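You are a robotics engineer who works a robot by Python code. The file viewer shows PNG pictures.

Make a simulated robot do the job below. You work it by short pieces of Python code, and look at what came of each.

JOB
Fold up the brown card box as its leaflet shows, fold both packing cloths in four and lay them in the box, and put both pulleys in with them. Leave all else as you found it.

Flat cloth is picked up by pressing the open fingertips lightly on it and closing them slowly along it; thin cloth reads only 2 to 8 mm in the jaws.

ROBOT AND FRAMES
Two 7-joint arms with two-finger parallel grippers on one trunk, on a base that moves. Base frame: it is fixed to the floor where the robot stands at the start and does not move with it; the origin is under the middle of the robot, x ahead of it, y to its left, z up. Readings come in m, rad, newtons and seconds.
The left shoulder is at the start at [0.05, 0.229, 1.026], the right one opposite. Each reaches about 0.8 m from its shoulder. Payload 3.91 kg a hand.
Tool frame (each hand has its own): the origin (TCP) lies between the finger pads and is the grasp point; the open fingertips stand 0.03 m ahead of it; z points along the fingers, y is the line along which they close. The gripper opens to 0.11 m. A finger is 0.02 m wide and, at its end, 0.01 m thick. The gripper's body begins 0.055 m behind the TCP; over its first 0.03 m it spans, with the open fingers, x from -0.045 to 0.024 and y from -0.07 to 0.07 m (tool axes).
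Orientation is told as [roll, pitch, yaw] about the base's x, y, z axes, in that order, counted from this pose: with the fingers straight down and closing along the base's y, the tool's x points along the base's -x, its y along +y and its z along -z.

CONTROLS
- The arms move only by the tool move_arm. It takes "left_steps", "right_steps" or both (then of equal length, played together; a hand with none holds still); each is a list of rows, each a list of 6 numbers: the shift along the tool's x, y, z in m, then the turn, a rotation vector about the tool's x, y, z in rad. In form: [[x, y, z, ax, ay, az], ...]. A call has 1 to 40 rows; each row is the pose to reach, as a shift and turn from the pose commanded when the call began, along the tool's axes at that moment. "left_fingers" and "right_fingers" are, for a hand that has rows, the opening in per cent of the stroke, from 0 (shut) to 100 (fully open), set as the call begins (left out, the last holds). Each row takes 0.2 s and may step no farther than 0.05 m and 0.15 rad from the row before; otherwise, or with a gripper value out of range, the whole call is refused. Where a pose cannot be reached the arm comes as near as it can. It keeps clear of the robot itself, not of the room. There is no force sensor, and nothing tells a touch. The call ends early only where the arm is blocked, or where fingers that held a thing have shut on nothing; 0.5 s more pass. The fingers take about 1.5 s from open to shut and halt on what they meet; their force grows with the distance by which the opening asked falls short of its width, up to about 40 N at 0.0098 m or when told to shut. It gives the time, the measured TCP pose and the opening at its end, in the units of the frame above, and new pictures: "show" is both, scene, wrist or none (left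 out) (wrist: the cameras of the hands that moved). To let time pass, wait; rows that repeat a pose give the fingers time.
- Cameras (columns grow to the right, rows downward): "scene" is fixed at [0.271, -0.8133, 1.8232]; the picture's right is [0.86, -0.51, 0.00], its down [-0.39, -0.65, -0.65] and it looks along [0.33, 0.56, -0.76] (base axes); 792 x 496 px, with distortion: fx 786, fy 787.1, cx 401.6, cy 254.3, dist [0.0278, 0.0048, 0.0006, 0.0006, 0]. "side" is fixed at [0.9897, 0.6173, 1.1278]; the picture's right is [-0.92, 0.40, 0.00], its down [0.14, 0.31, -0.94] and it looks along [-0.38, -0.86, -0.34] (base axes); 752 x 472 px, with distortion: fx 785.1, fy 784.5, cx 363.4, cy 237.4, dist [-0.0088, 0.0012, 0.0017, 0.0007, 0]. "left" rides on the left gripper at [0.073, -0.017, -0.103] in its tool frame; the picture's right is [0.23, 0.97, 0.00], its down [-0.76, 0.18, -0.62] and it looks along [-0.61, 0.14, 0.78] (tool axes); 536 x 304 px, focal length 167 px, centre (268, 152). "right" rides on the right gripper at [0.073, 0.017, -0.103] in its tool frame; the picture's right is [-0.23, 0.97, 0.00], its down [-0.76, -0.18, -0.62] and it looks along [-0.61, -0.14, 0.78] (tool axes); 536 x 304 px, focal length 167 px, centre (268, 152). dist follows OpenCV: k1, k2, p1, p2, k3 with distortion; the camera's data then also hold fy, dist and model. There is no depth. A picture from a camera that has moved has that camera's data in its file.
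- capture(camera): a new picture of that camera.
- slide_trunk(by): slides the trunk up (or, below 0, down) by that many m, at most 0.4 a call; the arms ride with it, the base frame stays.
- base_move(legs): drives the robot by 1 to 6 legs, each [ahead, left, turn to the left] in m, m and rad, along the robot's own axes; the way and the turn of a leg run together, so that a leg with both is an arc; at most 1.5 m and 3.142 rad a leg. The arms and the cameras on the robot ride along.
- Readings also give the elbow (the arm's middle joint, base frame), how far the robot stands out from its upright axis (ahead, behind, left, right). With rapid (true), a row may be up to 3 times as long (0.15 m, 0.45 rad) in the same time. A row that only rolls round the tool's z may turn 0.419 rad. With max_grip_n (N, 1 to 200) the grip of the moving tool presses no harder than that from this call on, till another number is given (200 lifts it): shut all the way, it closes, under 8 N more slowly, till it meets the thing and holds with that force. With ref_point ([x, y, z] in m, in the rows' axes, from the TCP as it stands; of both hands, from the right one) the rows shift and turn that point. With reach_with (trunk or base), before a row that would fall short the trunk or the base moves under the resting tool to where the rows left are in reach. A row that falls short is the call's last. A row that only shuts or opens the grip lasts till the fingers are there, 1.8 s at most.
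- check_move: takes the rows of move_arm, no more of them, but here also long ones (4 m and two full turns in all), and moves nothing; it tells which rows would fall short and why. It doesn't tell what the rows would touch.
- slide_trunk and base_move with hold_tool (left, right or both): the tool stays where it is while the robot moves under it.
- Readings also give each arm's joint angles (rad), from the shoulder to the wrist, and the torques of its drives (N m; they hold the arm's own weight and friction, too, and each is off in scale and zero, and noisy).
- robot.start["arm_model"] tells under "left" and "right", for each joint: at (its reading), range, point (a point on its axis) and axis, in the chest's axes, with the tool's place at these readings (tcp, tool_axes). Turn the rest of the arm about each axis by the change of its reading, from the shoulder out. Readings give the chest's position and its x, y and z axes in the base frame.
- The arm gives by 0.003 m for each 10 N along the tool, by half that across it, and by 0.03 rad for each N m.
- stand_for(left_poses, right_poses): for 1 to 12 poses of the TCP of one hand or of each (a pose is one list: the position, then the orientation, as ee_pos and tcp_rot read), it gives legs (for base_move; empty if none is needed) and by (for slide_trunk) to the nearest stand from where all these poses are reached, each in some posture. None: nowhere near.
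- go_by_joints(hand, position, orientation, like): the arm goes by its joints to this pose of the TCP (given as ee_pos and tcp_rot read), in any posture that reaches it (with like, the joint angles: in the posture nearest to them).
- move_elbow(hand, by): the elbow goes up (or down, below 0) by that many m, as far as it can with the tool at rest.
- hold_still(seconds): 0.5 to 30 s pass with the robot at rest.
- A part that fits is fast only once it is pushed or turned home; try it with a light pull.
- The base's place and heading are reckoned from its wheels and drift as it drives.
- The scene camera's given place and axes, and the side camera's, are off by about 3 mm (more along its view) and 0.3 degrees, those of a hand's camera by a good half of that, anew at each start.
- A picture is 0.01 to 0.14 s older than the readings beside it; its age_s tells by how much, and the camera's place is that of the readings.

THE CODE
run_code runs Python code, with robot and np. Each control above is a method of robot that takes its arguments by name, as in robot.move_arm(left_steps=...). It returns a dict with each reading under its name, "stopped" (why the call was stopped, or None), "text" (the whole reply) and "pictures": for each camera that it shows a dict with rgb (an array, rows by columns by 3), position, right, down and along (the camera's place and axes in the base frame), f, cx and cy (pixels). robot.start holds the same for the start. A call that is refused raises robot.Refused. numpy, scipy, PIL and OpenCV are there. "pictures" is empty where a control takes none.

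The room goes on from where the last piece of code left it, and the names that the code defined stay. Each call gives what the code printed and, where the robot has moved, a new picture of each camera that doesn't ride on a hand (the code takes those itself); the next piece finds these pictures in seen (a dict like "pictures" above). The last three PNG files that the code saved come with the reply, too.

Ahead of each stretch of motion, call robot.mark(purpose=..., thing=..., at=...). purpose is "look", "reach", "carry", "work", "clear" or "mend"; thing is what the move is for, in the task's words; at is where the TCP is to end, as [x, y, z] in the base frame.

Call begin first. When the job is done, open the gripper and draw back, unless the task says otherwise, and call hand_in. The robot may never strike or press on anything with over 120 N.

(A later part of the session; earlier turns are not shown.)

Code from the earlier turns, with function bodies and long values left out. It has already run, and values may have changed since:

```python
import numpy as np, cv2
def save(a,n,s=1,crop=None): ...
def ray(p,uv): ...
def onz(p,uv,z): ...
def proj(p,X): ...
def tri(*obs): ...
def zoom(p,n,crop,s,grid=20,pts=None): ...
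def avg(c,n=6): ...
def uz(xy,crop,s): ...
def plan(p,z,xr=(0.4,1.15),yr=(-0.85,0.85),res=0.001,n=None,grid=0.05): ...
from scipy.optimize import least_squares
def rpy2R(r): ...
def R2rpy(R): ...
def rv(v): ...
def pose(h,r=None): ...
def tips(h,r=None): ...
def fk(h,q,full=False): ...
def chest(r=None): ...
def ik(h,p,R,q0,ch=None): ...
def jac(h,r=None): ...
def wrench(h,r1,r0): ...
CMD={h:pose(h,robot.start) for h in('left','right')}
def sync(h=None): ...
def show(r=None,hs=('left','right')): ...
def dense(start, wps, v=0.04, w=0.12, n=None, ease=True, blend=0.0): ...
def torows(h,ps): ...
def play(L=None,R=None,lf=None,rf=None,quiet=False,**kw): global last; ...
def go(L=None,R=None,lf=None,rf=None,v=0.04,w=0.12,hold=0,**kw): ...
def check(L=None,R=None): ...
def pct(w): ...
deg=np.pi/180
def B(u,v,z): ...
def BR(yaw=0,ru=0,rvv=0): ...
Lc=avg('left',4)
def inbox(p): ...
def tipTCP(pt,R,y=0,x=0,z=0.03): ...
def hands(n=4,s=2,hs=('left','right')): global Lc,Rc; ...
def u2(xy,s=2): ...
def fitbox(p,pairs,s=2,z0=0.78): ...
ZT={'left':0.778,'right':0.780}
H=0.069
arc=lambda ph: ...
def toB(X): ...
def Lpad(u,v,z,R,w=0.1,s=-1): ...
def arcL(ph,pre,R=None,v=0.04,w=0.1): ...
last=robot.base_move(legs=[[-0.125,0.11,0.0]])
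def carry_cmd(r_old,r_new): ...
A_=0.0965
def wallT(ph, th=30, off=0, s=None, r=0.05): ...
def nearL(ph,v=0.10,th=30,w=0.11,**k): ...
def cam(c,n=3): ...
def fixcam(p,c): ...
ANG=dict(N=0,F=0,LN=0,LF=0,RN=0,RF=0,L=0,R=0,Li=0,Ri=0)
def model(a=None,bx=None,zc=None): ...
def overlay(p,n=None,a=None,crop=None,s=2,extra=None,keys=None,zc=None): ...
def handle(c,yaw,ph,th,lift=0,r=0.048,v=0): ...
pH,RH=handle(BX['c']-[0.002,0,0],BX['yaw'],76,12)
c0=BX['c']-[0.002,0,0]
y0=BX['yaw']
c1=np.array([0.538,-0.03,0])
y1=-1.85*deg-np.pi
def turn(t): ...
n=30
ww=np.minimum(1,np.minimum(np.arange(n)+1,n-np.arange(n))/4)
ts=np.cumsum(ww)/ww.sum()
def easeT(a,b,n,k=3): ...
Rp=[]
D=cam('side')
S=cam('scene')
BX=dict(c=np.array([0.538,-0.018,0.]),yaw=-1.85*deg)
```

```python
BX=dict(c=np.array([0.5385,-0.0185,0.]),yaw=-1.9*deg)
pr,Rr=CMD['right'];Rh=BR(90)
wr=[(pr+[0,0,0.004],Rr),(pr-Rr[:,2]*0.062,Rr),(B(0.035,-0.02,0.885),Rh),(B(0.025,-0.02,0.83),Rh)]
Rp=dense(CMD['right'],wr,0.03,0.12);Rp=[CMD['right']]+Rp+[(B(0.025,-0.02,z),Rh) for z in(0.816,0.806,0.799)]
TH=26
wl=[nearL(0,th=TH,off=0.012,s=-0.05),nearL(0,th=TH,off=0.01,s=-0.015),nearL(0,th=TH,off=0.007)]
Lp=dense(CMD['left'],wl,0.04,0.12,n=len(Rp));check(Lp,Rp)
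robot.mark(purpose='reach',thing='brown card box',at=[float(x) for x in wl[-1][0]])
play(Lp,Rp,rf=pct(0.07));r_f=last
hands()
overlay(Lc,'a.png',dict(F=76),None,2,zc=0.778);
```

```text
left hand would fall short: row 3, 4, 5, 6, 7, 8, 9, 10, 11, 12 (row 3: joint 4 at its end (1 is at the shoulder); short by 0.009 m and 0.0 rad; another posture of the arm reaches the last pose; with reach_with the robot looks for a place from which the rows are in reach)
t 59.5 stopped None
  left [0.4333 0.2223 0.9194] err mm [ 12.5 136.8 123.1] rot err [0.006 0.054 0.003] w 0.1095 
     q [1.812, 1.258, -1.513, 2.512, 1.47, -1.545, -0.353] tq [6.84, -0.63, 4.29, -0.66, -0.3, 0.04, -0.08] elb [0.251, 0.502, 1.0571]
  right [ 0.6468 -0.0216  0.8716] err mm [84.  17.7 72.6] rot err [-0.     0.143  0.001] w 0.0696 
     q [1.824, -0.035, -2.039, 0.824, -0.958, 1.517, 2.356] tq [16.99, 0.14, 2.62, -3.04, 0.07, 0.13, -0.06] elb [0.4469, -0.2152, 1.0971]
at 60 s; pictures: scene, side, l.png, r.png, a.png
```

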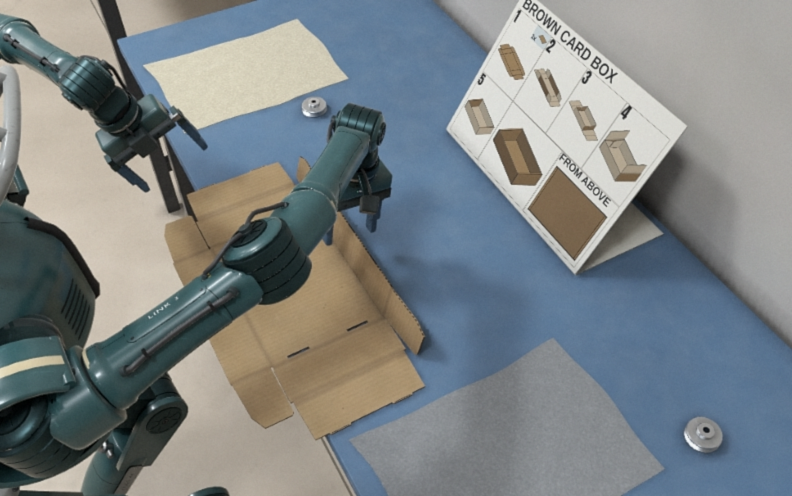

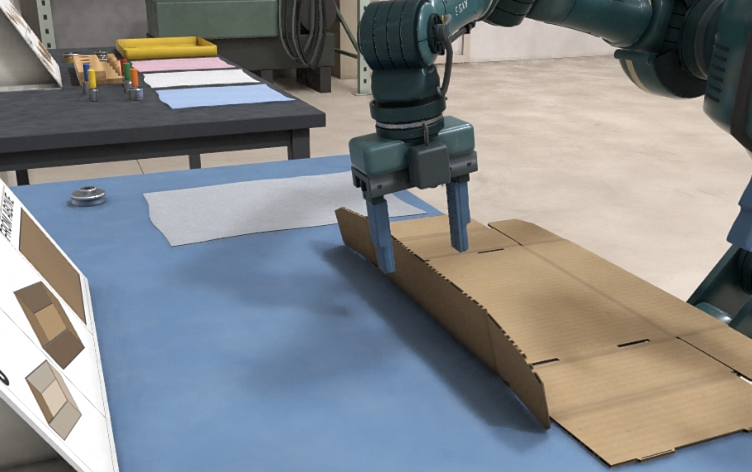

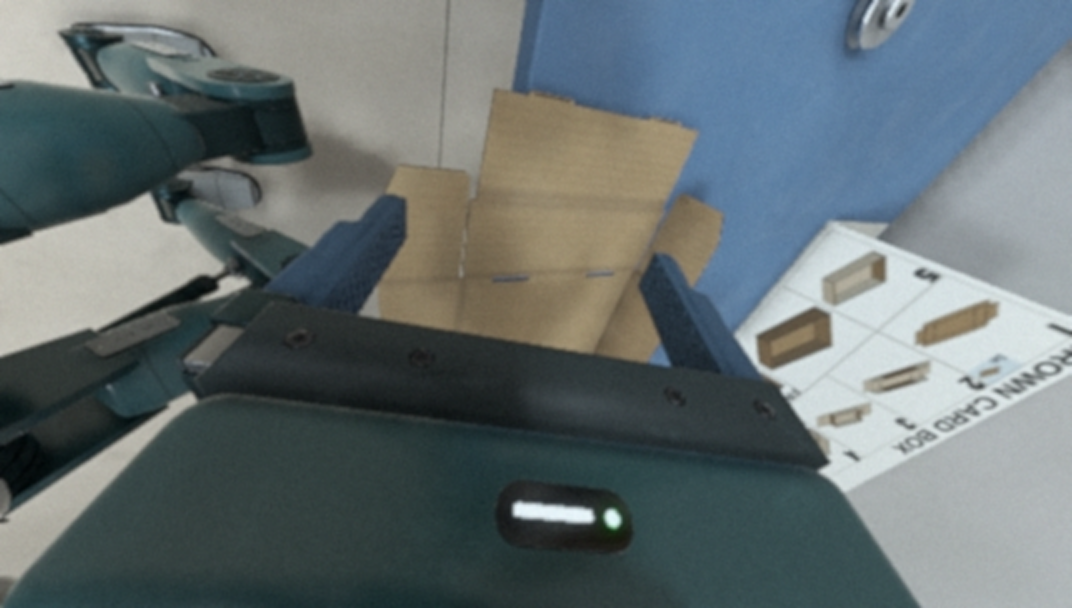

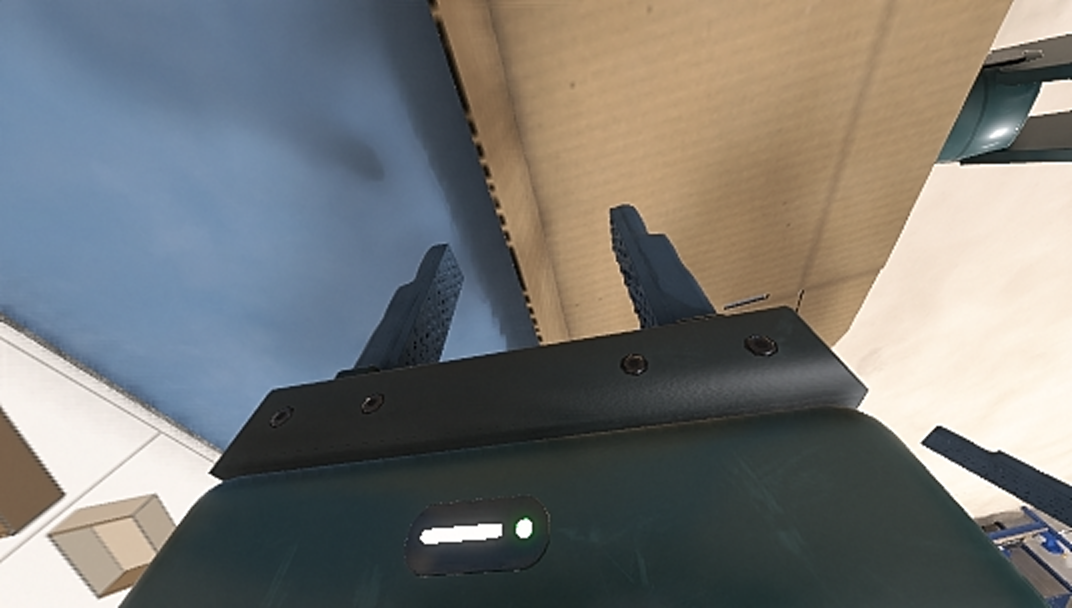

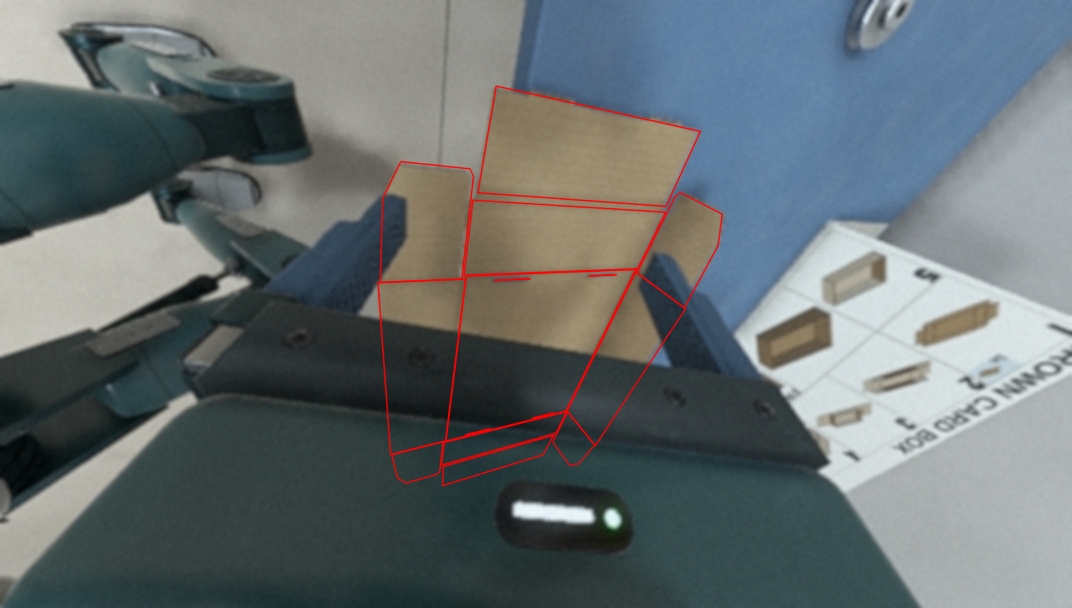

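```python
sync()
_play=play
def okmove(L=None,R=None):
    a={}
    n=max(len(x) for x in(L,R) if x)
    if L:a['left_steps']=torows('left',list(L)+[L[-1]]*(n-len(L)))
    if R:a['right_steps']=torows('right',list(R)+[R[-1]]*(n-len(R)))
    t=robot.check_move(**a)['text']
    return t.strip()=='every row is in reach',t
def play(L=None,R=None,lf=None,rf=None,**kw):
    if L or R:
        ok,t=okmove(L,R)
        if not ok: raise RuntimeError(t)
    return _play(L,R,lf,rf,**kw)
def wallT(ph,th=30,off=0,s=None,r=0.05,s0=0.028):
    f=ph*deg;d=np.array([np.sin(th*deg),-np.cos(th*deg)]);n=np.array([-np.sin(f),-np.cos(f)])
    if ph<=90-th:
        s=np.interp(ph,[0,90-th],[s0,H-r]) if s is None else s
        T=H*np.array([-np.cos(f),np.sin(f)])+0.00125*n+s*d
    else: T=r*np.array([-np.cos(f),np.sin(f)])+0.00125*n
    return T-off*np.array([np.cos(th*deg),np.sin(th*deg)])
BX=dict(c=np.array([0.538,-0.019,0.]),yaw=-1.9*deg)
pr,Rr=CMD['right']
wr=[(pr-Rr[:,2]*0.018,Rr),(B(0.04,-0.02,0.889),Rh),(B(0.025,-0.02,0.83),Rh)]
Rp=dense(CMD['right'],wr,0.03,0.12)+[(B(0.025,-0.02,z),Rh) for z in(0.816,0.806,0.799)]
TH=22;VL=0.09
wl=[(np.array([0.44,0.13,0.88]),BR(-90,0,-18)),nearL(0,VL,th=TH,off=0.01,s=-0.02),nearL(0,VL,th=TH,off=0.006)]
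Lp=dense(CMD['left'],wl,0.04,0.12,n=len(Rp))
robot.mark(purpose='reach',thing='brown card box',at=[float(x) for x in wl[-1][0]])
play(Lp,Rp);r_f=last
hands()
overlay(Lc,'a.png',dict(F=76),None,2,zc=0.778);
```

```text
t 62.7 stopped None
  left [0.4198 0.0744 0.7987] err mm [-0.4 -0.6  0.5] rot err [-0.004 -0.002 -0.005] w 0.1095 
     q [1.564, 0.583, -1.801, 2.419, 1.016, -1.515, 0.272] tq [9.52, 0.18, 4.51, 0.9, -0.12, -0.08, -0.03] elb [0.411, 0.3681, 1.0229]
  right [ 0.5624 -0.0394  0.8123] err mm [ 0.1  0.4 13.3] rot err [ 0.002  0.003 -0.007] w 0.0696 
     q [1.943, 0.168, -2.166, 1.529, -1.126, 1.098, 2.756] tq [2.78, -2.09, -0.7, 0.61, -0.29, -1.97, -0.01] elb [0.437, -0.2789, 1.13]
at 63 s; pictures: scene, side, l.png, r.png, a.png
```

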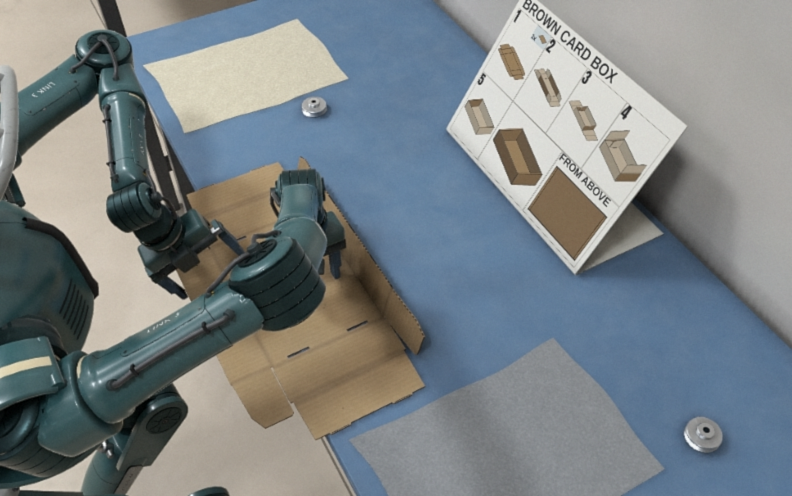

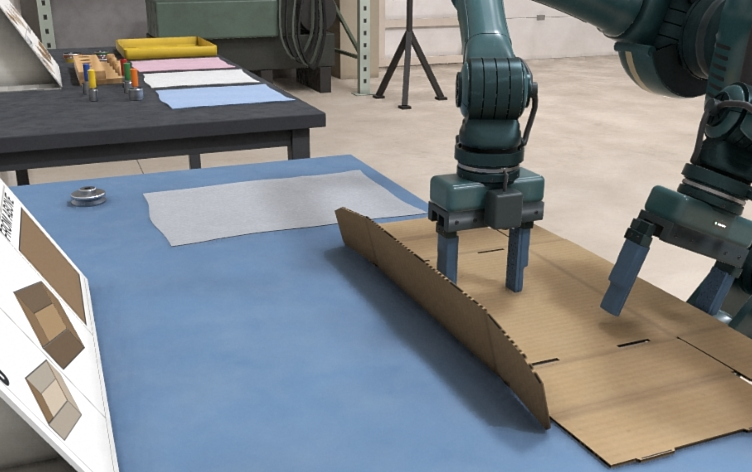

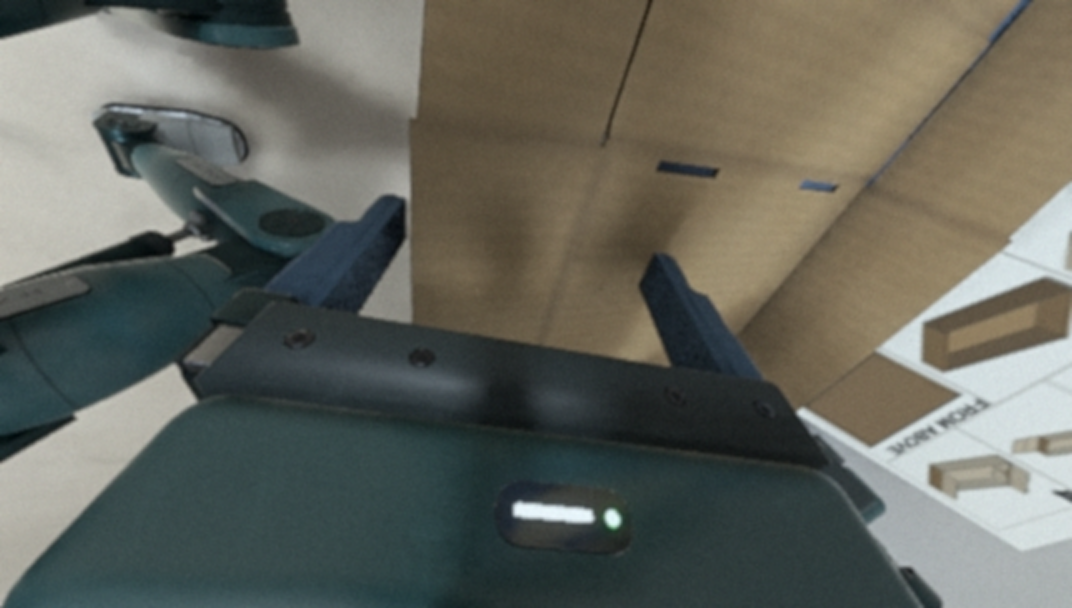

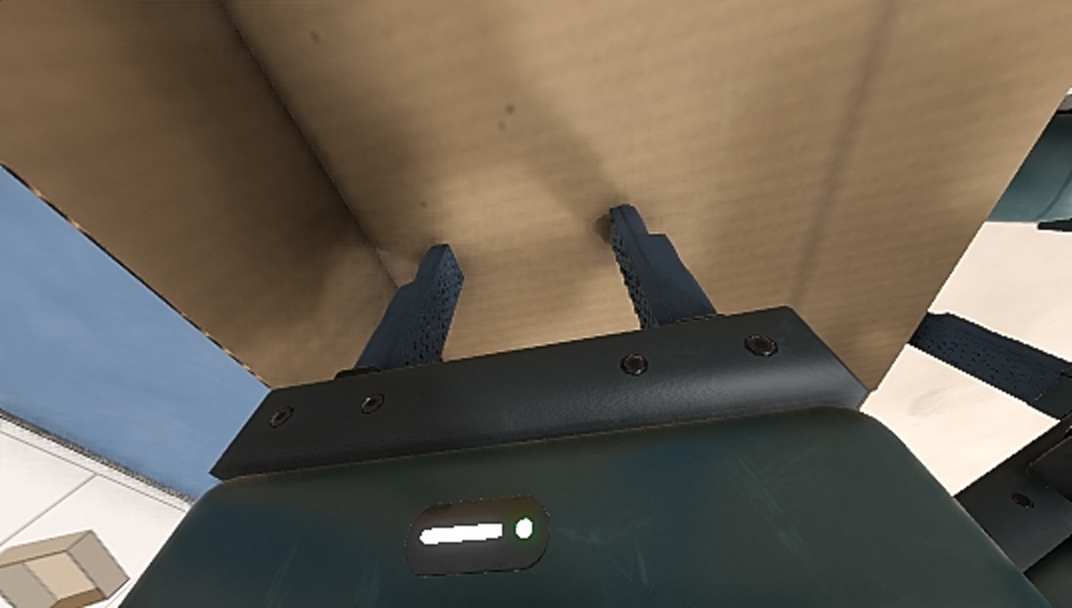

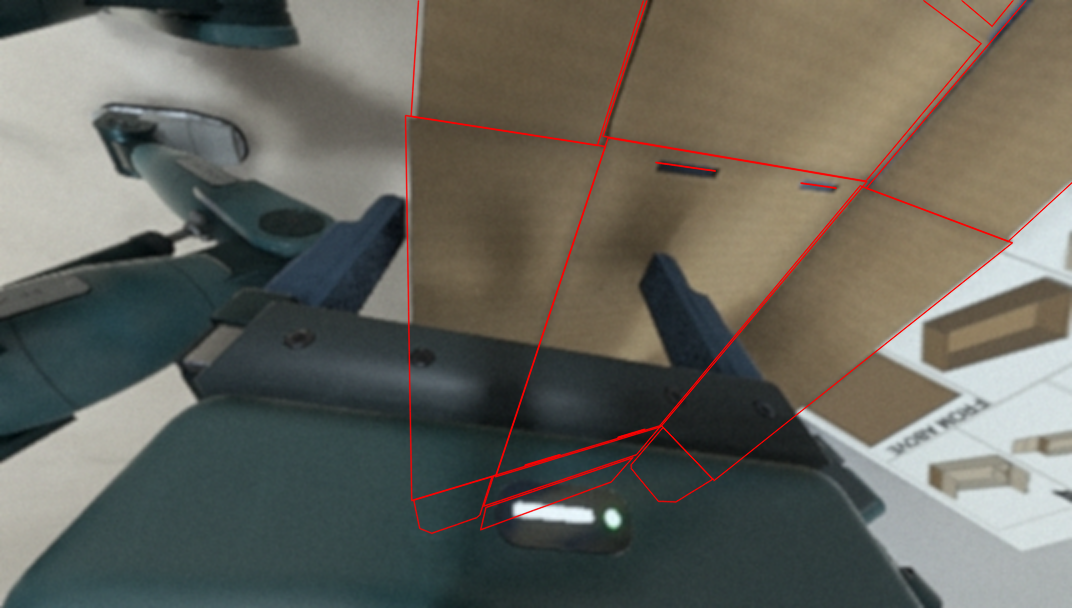

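```python
BX=dict(c=np.array([0.5395,-0.020,0.]),yaw=-1.9*deg)
robot.mark(purpose='work',thing='brown card box',at=[float(x) for x in nearL(155,VL,th=TH)[0]])
play(L=[nearL(a,VL,th=TH) for a in(0,7,17,30,45,60,76,92,108,123,137,148,154)]+[nearL(a,VL,th=TH) for a in(154,146,130,110,90,72,62)])
D=cam('side');S=cam('scene');hands(hs=['left'])
overlay(D,'a.png',dict(F=76,N=75),(300,170,752,472),3);overlay(Lc,'b.png',dict(F=76,N=75),None,2,zc=0.778);
```

```text
t 67.7 stopped None
  left [0.4595 0.0717 0.8697] err mm [-0.2 -1.   0. ] rot err [-0.004 -0.002 -0.005] w 0.1095 
     q [1.714, 0.609, -1.644, 2.311, 1.281, -1.531, 0.099] tq [9.63, 0.65, 5.1, 0.09, -0.34, 0.01, -0.07] elb [0.405, 0.375, 1.065]
at 68 s; pictures: scene, side, l.png, a.png, b.png
```

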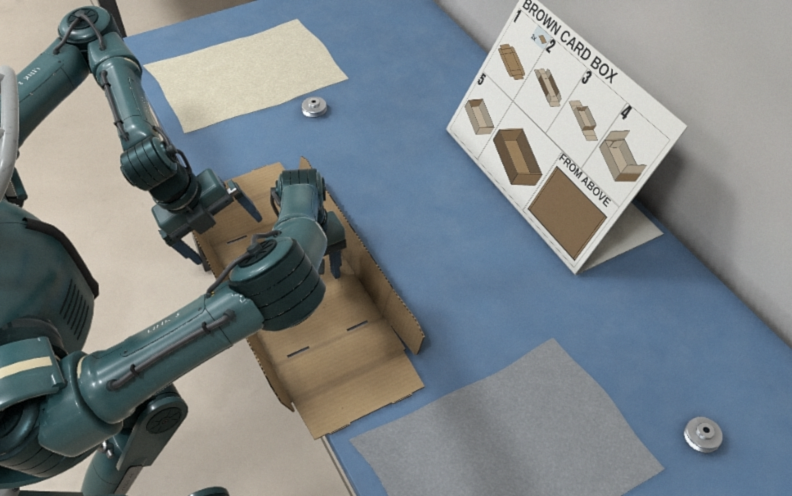

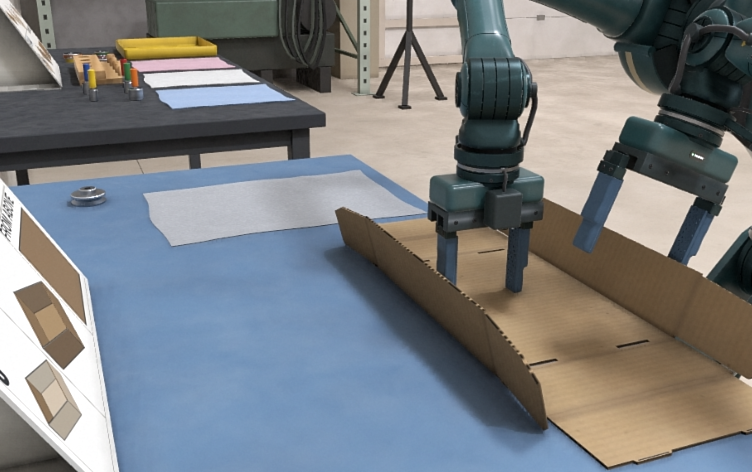

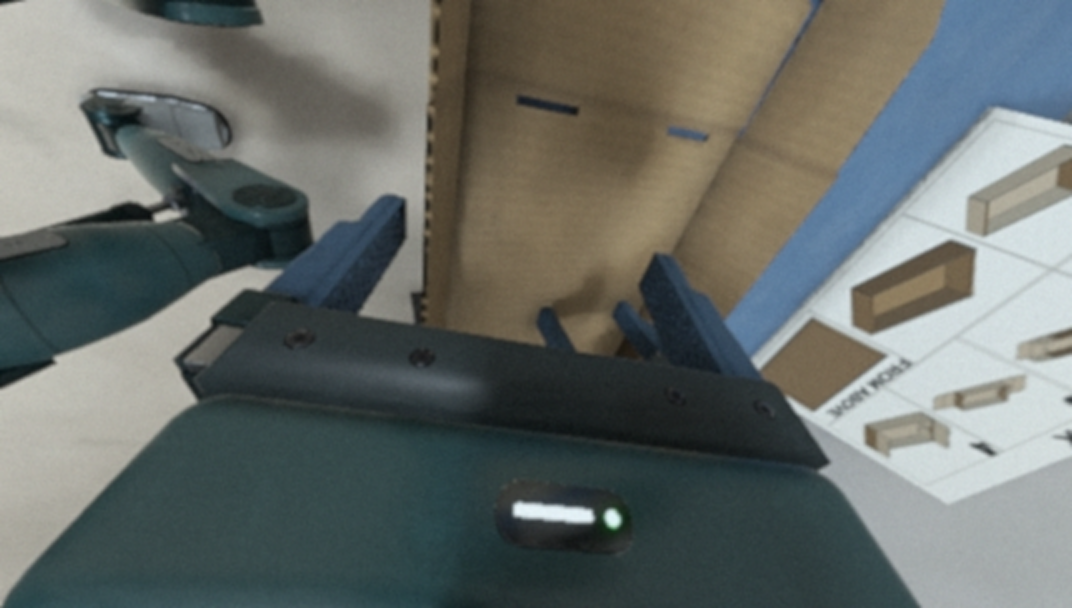

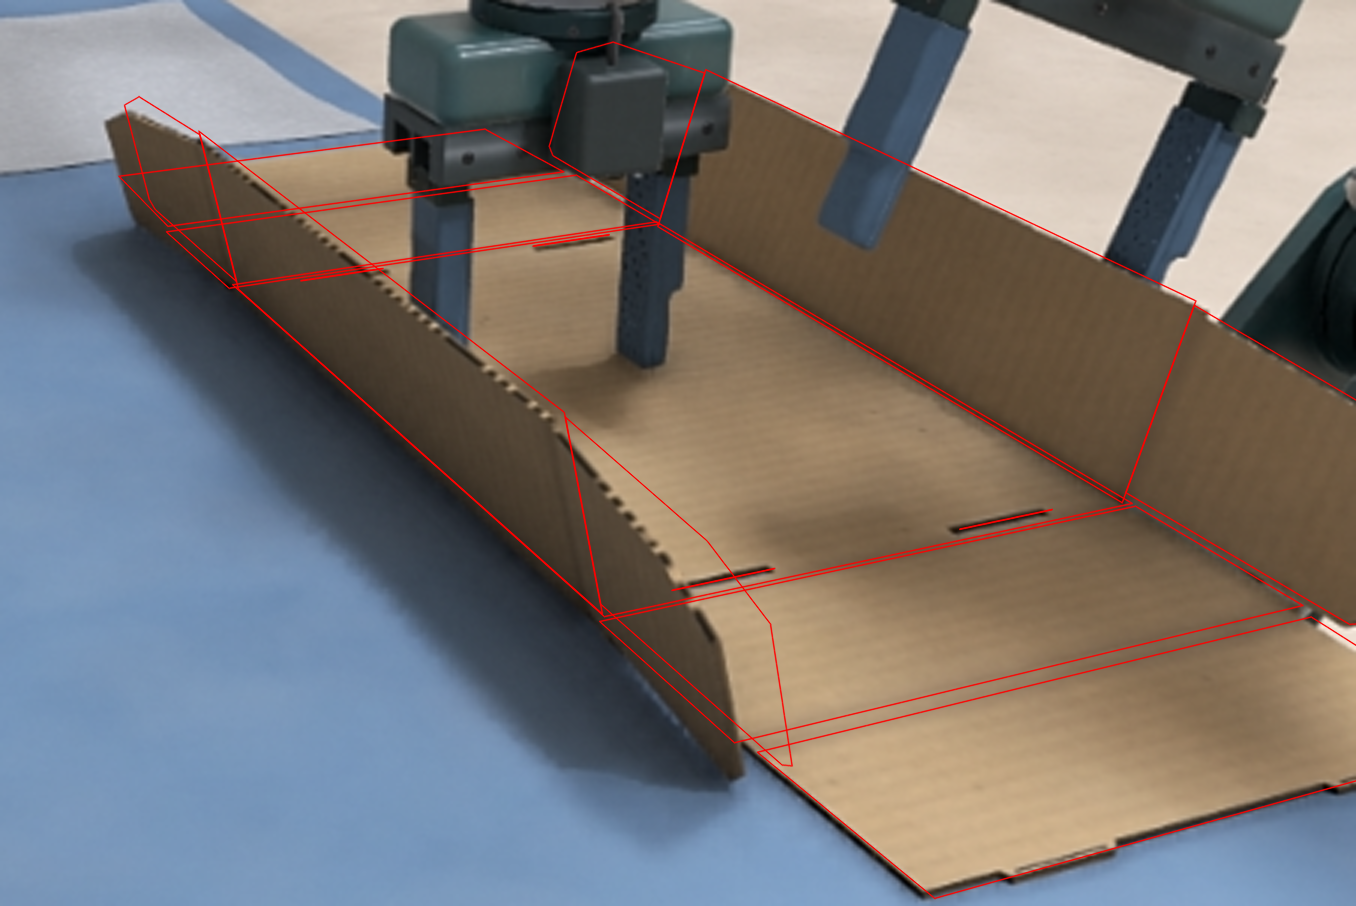

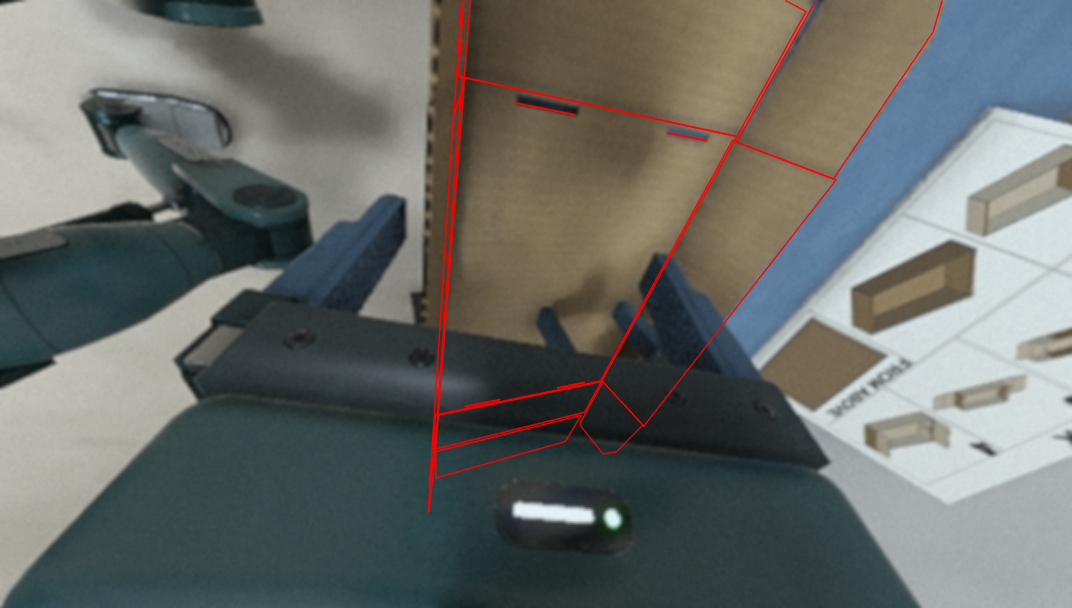

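```python
BX=dict(c=np.array([0.5402,-0.019,0.]),yaw=-2.1*deg)
ANG.update(N=68,F=74,LF=-7,RF=-6)
def earpt(s,t,g,W,l=0.058,z=0.04):
    f=W*deg;e=np.array([s*np.cos(f),0,np.sin(f)]);n=np.array([-s*np.sin(f),0,np.cos(f)])
    d=np.array([0,t,0])*np.cos(g*deg)+n*np.sin(g*deg);m=np.array([0,t,0])*np.sin(g*deg)-n*np.cos(g*deg)
    r=(z-l*d[2])/e[2];X=np.array([s*A_,t*.136,0])+e*r+l*d
    mh=m[:2]/np.linalg.norm(m[:2]);return X[:2]+mh*(0.0013+0.01*np.abs(mh).sum())
def earpose(h,s,t,g,W0,R,l=0.058,z=0.04,flex=True):
    W=W0+(np.interp(g,[0,40,90,130,160],[0,6,0,-6,-9]) if flex else 0)
    q=earpt(s,t,g,W,l,z);return (B(q[0],q[1],ZT[h]+0.002+z+0.03),R)
RE=BR(-90)
pl=CMD['left'][0]
st=(B(-0.146,0.196,ZT['left']+0.072),RE)
wl=[(B(-0.115,0.125,0.885),BR(-90,0,-12)),(B(-0.146,0.18,0.885),BR(-90,0,-2)),st]
robot.mark(purpose='reach',thing='brown card box',at=[float(x) for x in st[0]])
Lp=dense(CMD['left'],wl,0.02,0.07);print(len(Lp))
gs=(5,25,47,70,92,114,134,150,160)
Lp2=[earpose('left',-1,1,g,68,RE) for g in gs]
print([toB(p[0]).round(3) for p in Lp2]);print(okmove(Lp+Lp2))
play(L=Lp,lf=0);r_f=last
robot.mark(purpose='work',thing='brown card box',at=[float(x) for x in Lp2[-1][0]])
play(L=Lp2)
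print(wrench('left',last,r_f))
D1=cam('side');L1=avg('left',3)
overlay(D1,'a.png',dict(N=60,LN=160),(450,170,752,420),3,keys=['N','LN']);overlay(L1,'b.png',dict(N=60,LN=160),None,2,zc=0.778,keys=['N','LN','floor']);
```

```text
10
[array([-0.119,  0.195,  0.85 ]), array([-0.097,  0.195,  0.85 ]), array([-0.075,  0.187,  0.85 ]), array([-0.057,  0.169,  0.85 ]), array([-0.05 ,  0.146,  0.85 ]), array([-0.052,  0.126,  0.85 ]), array([-0.061,  0.107,  0.85 ]), array([-0.073,  0.094,  0.85 ]), array([-0.084,  0.087,  0.85 ])]
(True, 'every row is in reach')
t 70.2 stopped None
  left [0.401  0.1817 0.8488] err mm [-0.5 -0.5 -1.2] rot err [-0.003  0.    -0.002] w 0.0 
     q [1.655, 1.038, -1.618, 2.388, 1.621, -1.553, -0.269] tq [7.78, 0.22, 4.15, 0.36, -0.03, 0.04, 0.02] elb [0.315, 0.4699, 1.0408]
t 72.3 stopped None
  left [0.4593 0.0704 0.8496] err mm [-0.  -0.8 -0.4] rot err [-0.001 -0.004 -0.002] w 0.0 
     q [1.658, 0.581, -1.625, 2.063, 1.63, -1.529, -0.138] tq [10.11, -0.04, 5.63, 0.37, 0.25, 0.17, 0.01] elb [0.411, 0.3669, 1.049]
(array([-0.6, -0.3,  6.5]), array([ 2.33, -0.26,  1.48,  0.01,  0.28,  0.13, -0.01]))
at 72 s; pictures: scene, side, a.png, b.png
```

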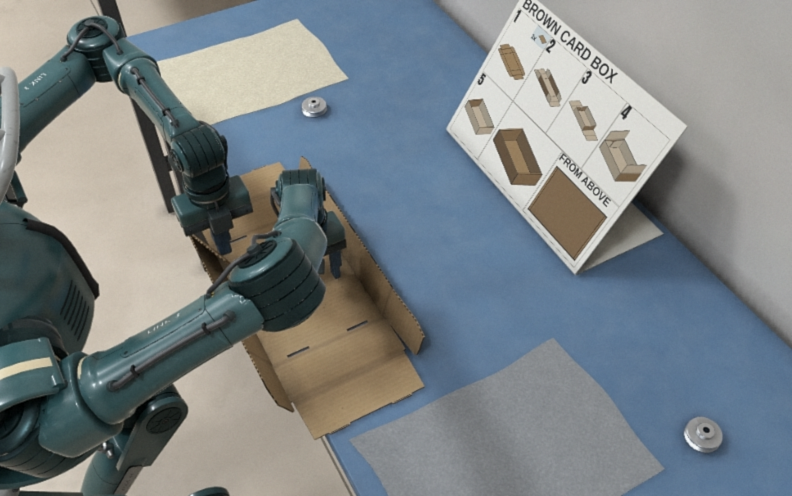

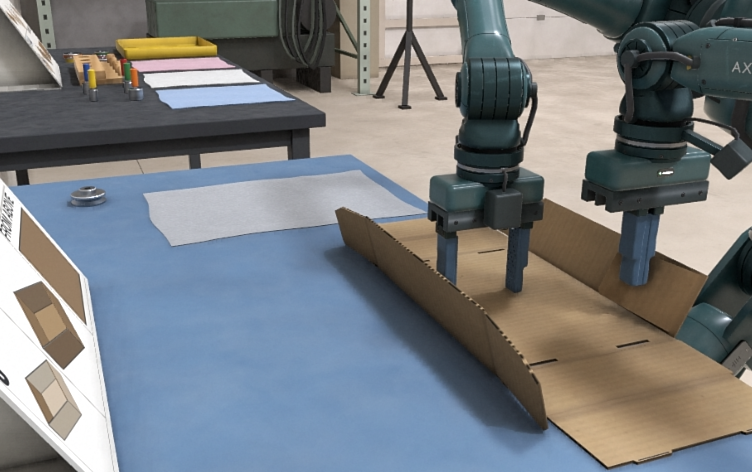

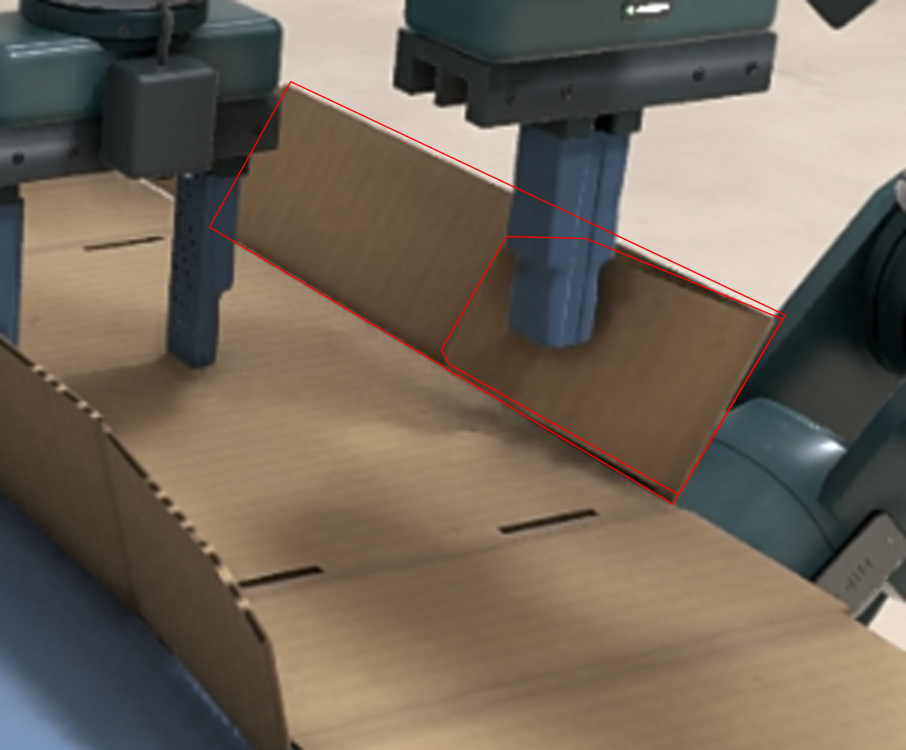

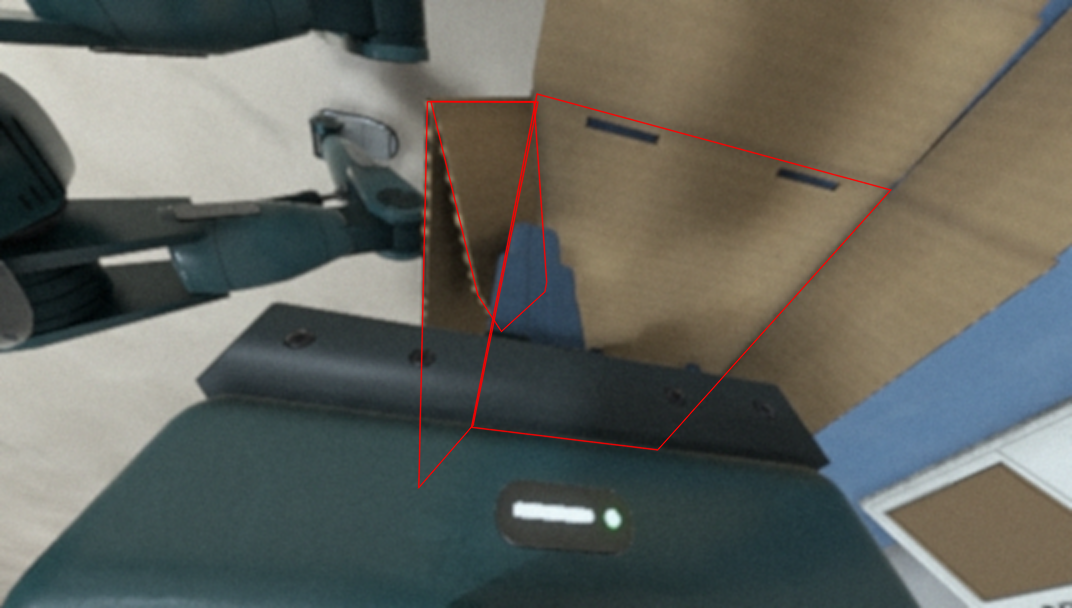

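```python
zE=ZT['left']+0.072
wl=[earpose('left',-1,1,g,68,RE,l=0.06) for g in(145,120,95,78)]+[(B(-0.02,0.19,zE+0.01),RE),(B(0.06,0.198,zE+0.043),RE),(B(0.135,0.198,zE+0.043),RE),(B(0.146,0.196,zE+0.025),RE),(B(0.146,0.196,zE),RE)]
robot.mark(purpose='reach',thing='brown card box',at=[float(x) for x in wl[-1][0]])
go(L=wl,v=0.032)
D=cam('side');S=cam('scene');hands(hs=['left'])
overlay(D,'a.png',dict(LN=88),(450,170,752,420),3,keys=['N','LN']);overlay(S,'b.png',dict(LN=88),(170,150,350,330),5,keys=['N','LN','floor']);overlay(Lc,'l.png',dict(LN=88),None,2,zc=0.778,keys=['N','LN','floor','F','LF']);
```

```text
t 75.3 stopped None
  left [0.693  0.1706 0.8491] err mm [-0.3 -0.9 -0.9] rot err [-0.003 -0.002 -0.002] w 0.0 
     q [1.623, 0.414, -1.641, 1.009, 1.641, -1.553, -1.025] tq [14.77, 0.39, 5.06, 0.18, 0.01, 0.08, -0.02] elb [0.433, 0.321, 1.0409]
at 75 s; pictures: scene, side, a.png, b.png, l.png
```

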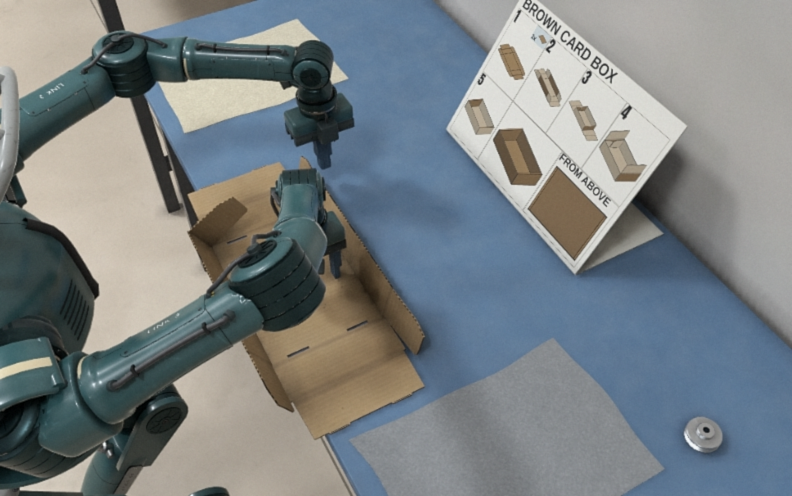

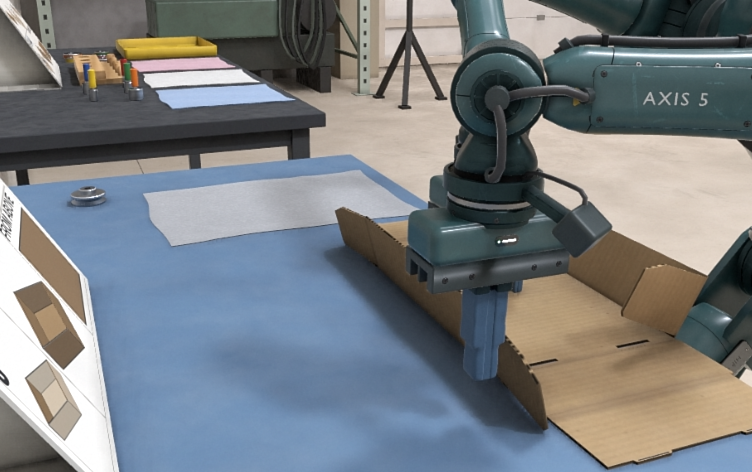

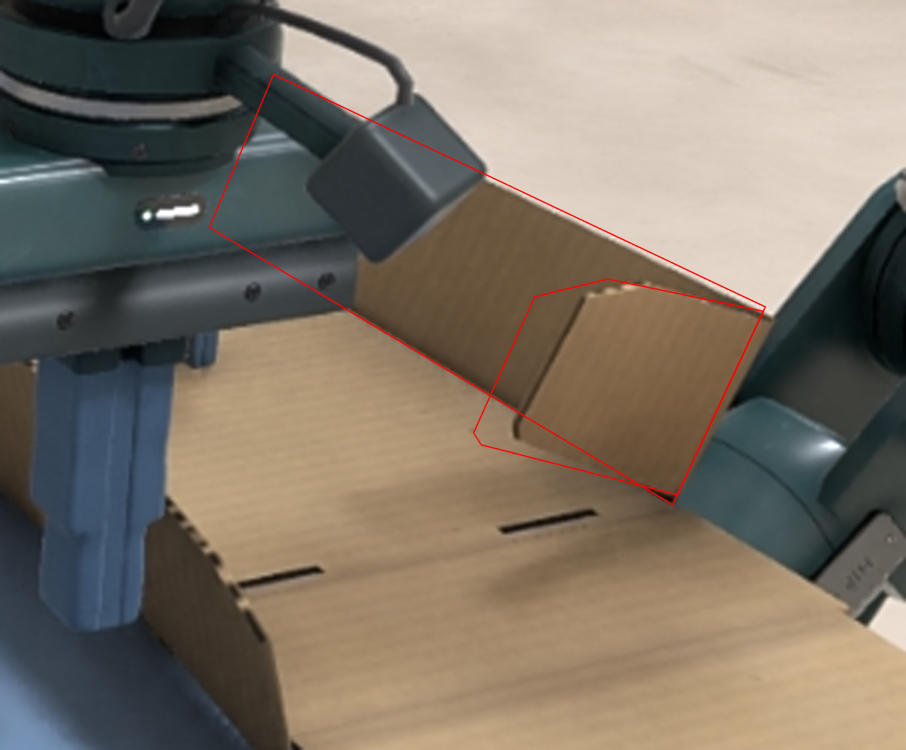

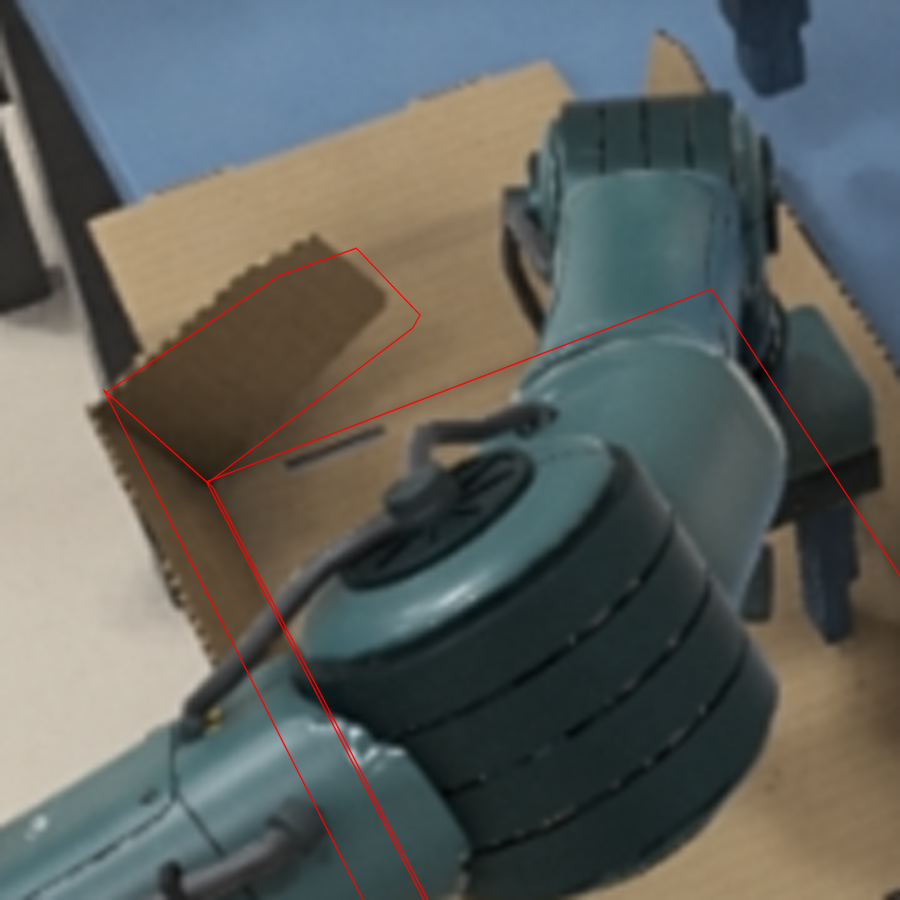

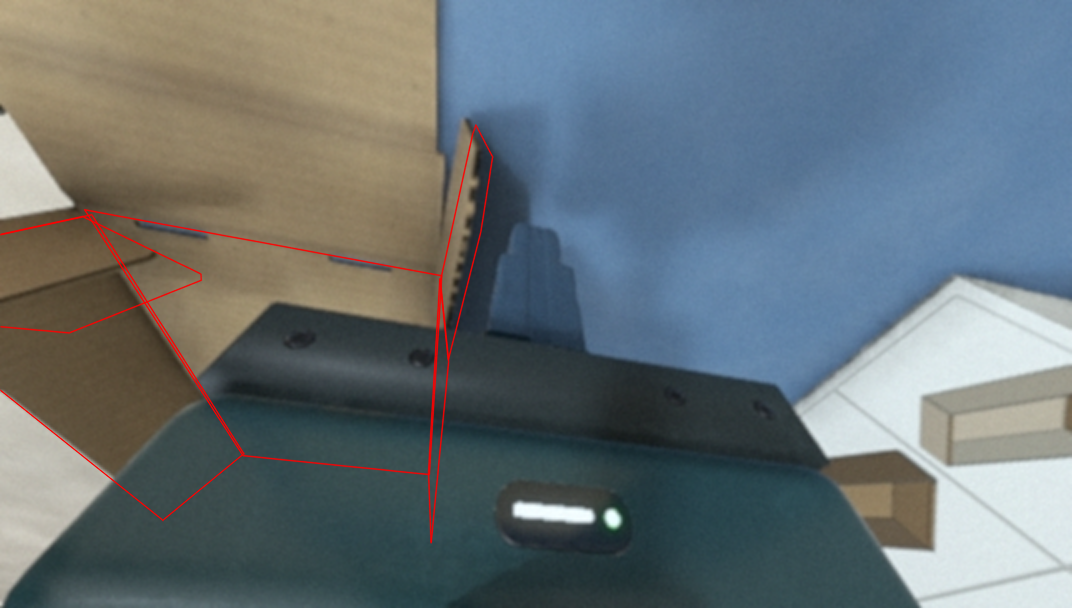

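```python
def fitang(names,obs,x0=None,zc=None):
    # obs: (picture, key, index, uv)
    def f(x):
        a=dict(zip(names,x));return np.concatenate([proj(p,model(a,zc=zc)[k][i])[0]-np.array(uv) for p,k,i,uv in obs])
    r=least_squares(f,x0 or [ANG[n] for n in names]);print(dict(zip(names,r.x.round(1))),r.fun.round(1));return dict(zip(names,r.x))
zs=lambda xy:uz(xy,(170,150),5);zd=lambda xy:uz(xy,(450,170),3)
a=fitang(['N','LN'],[(S,'N',2,zs((88,410))),(D,'N',2,zd((772,320))),(S,'LN',3,zs((317,236))),(D,'LN',3,zd((588,294))),(S,'LN',4,zs((387,296))),(D,'LN',4,zd((517,428)))],[62,78])
ANG.update(a)
```

```text
{'N': np.float64(63.3), 'LN': np.float64(80.4)} [ 0.4 -2.1  1.6 -3.1  0.2 -2.6 -0.4 -0.7  0.8 -2.3 -0.5 -0.3]
at 75 s; pictures: none, as the robot has not moved
```

```python
gs=(5,25,47,70,92,114,134,150,161,165)
Lp=[earpose('left',1,1,g,74,RE) for g in gs]+[earpose('left',1,1,g,74,RE,l=0.06) for g in(158,138,112,88,72)]
p=Lp[-1][0]
Lp+=[(p+[0,0.004,0.025],RE),(p+[-0.01,0,0.052],RE)]
robot.mark(purpose='work',thing='brown card box',at=[float(x) for x in Lp[9][0]])
play(L=Lp)
D=cam('side');S=cam('scene');hands(hs=['left'])
overlay(D,'a.png',dict(LF=83,F=69),(400,170,752,450),3,keys=['N','LN','F','LF']);overlay(Lc,'l.png',dict(LF=83,F=69),None,2,zc=0.778,keys=['N','LN','floor','F','LF']);
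```

```text
t 79.1 stopped None
  left [0.588  0.1464 0.9012] err mm [-0.1 -0.3 -0.8] rot err [-0.001  0.    -0.003] w 0.0 
     q [1.723, 0.628, -1.592, 1.588, 1.696, -1.635, -0.653] tq [11.87, -0.49, 6.13, -0.34, 0.13, -0.13, -0.04] elb [0.401, 0.3799, 1.0678]
at 79 s; pictures: scene, side, a.png, l.png
```

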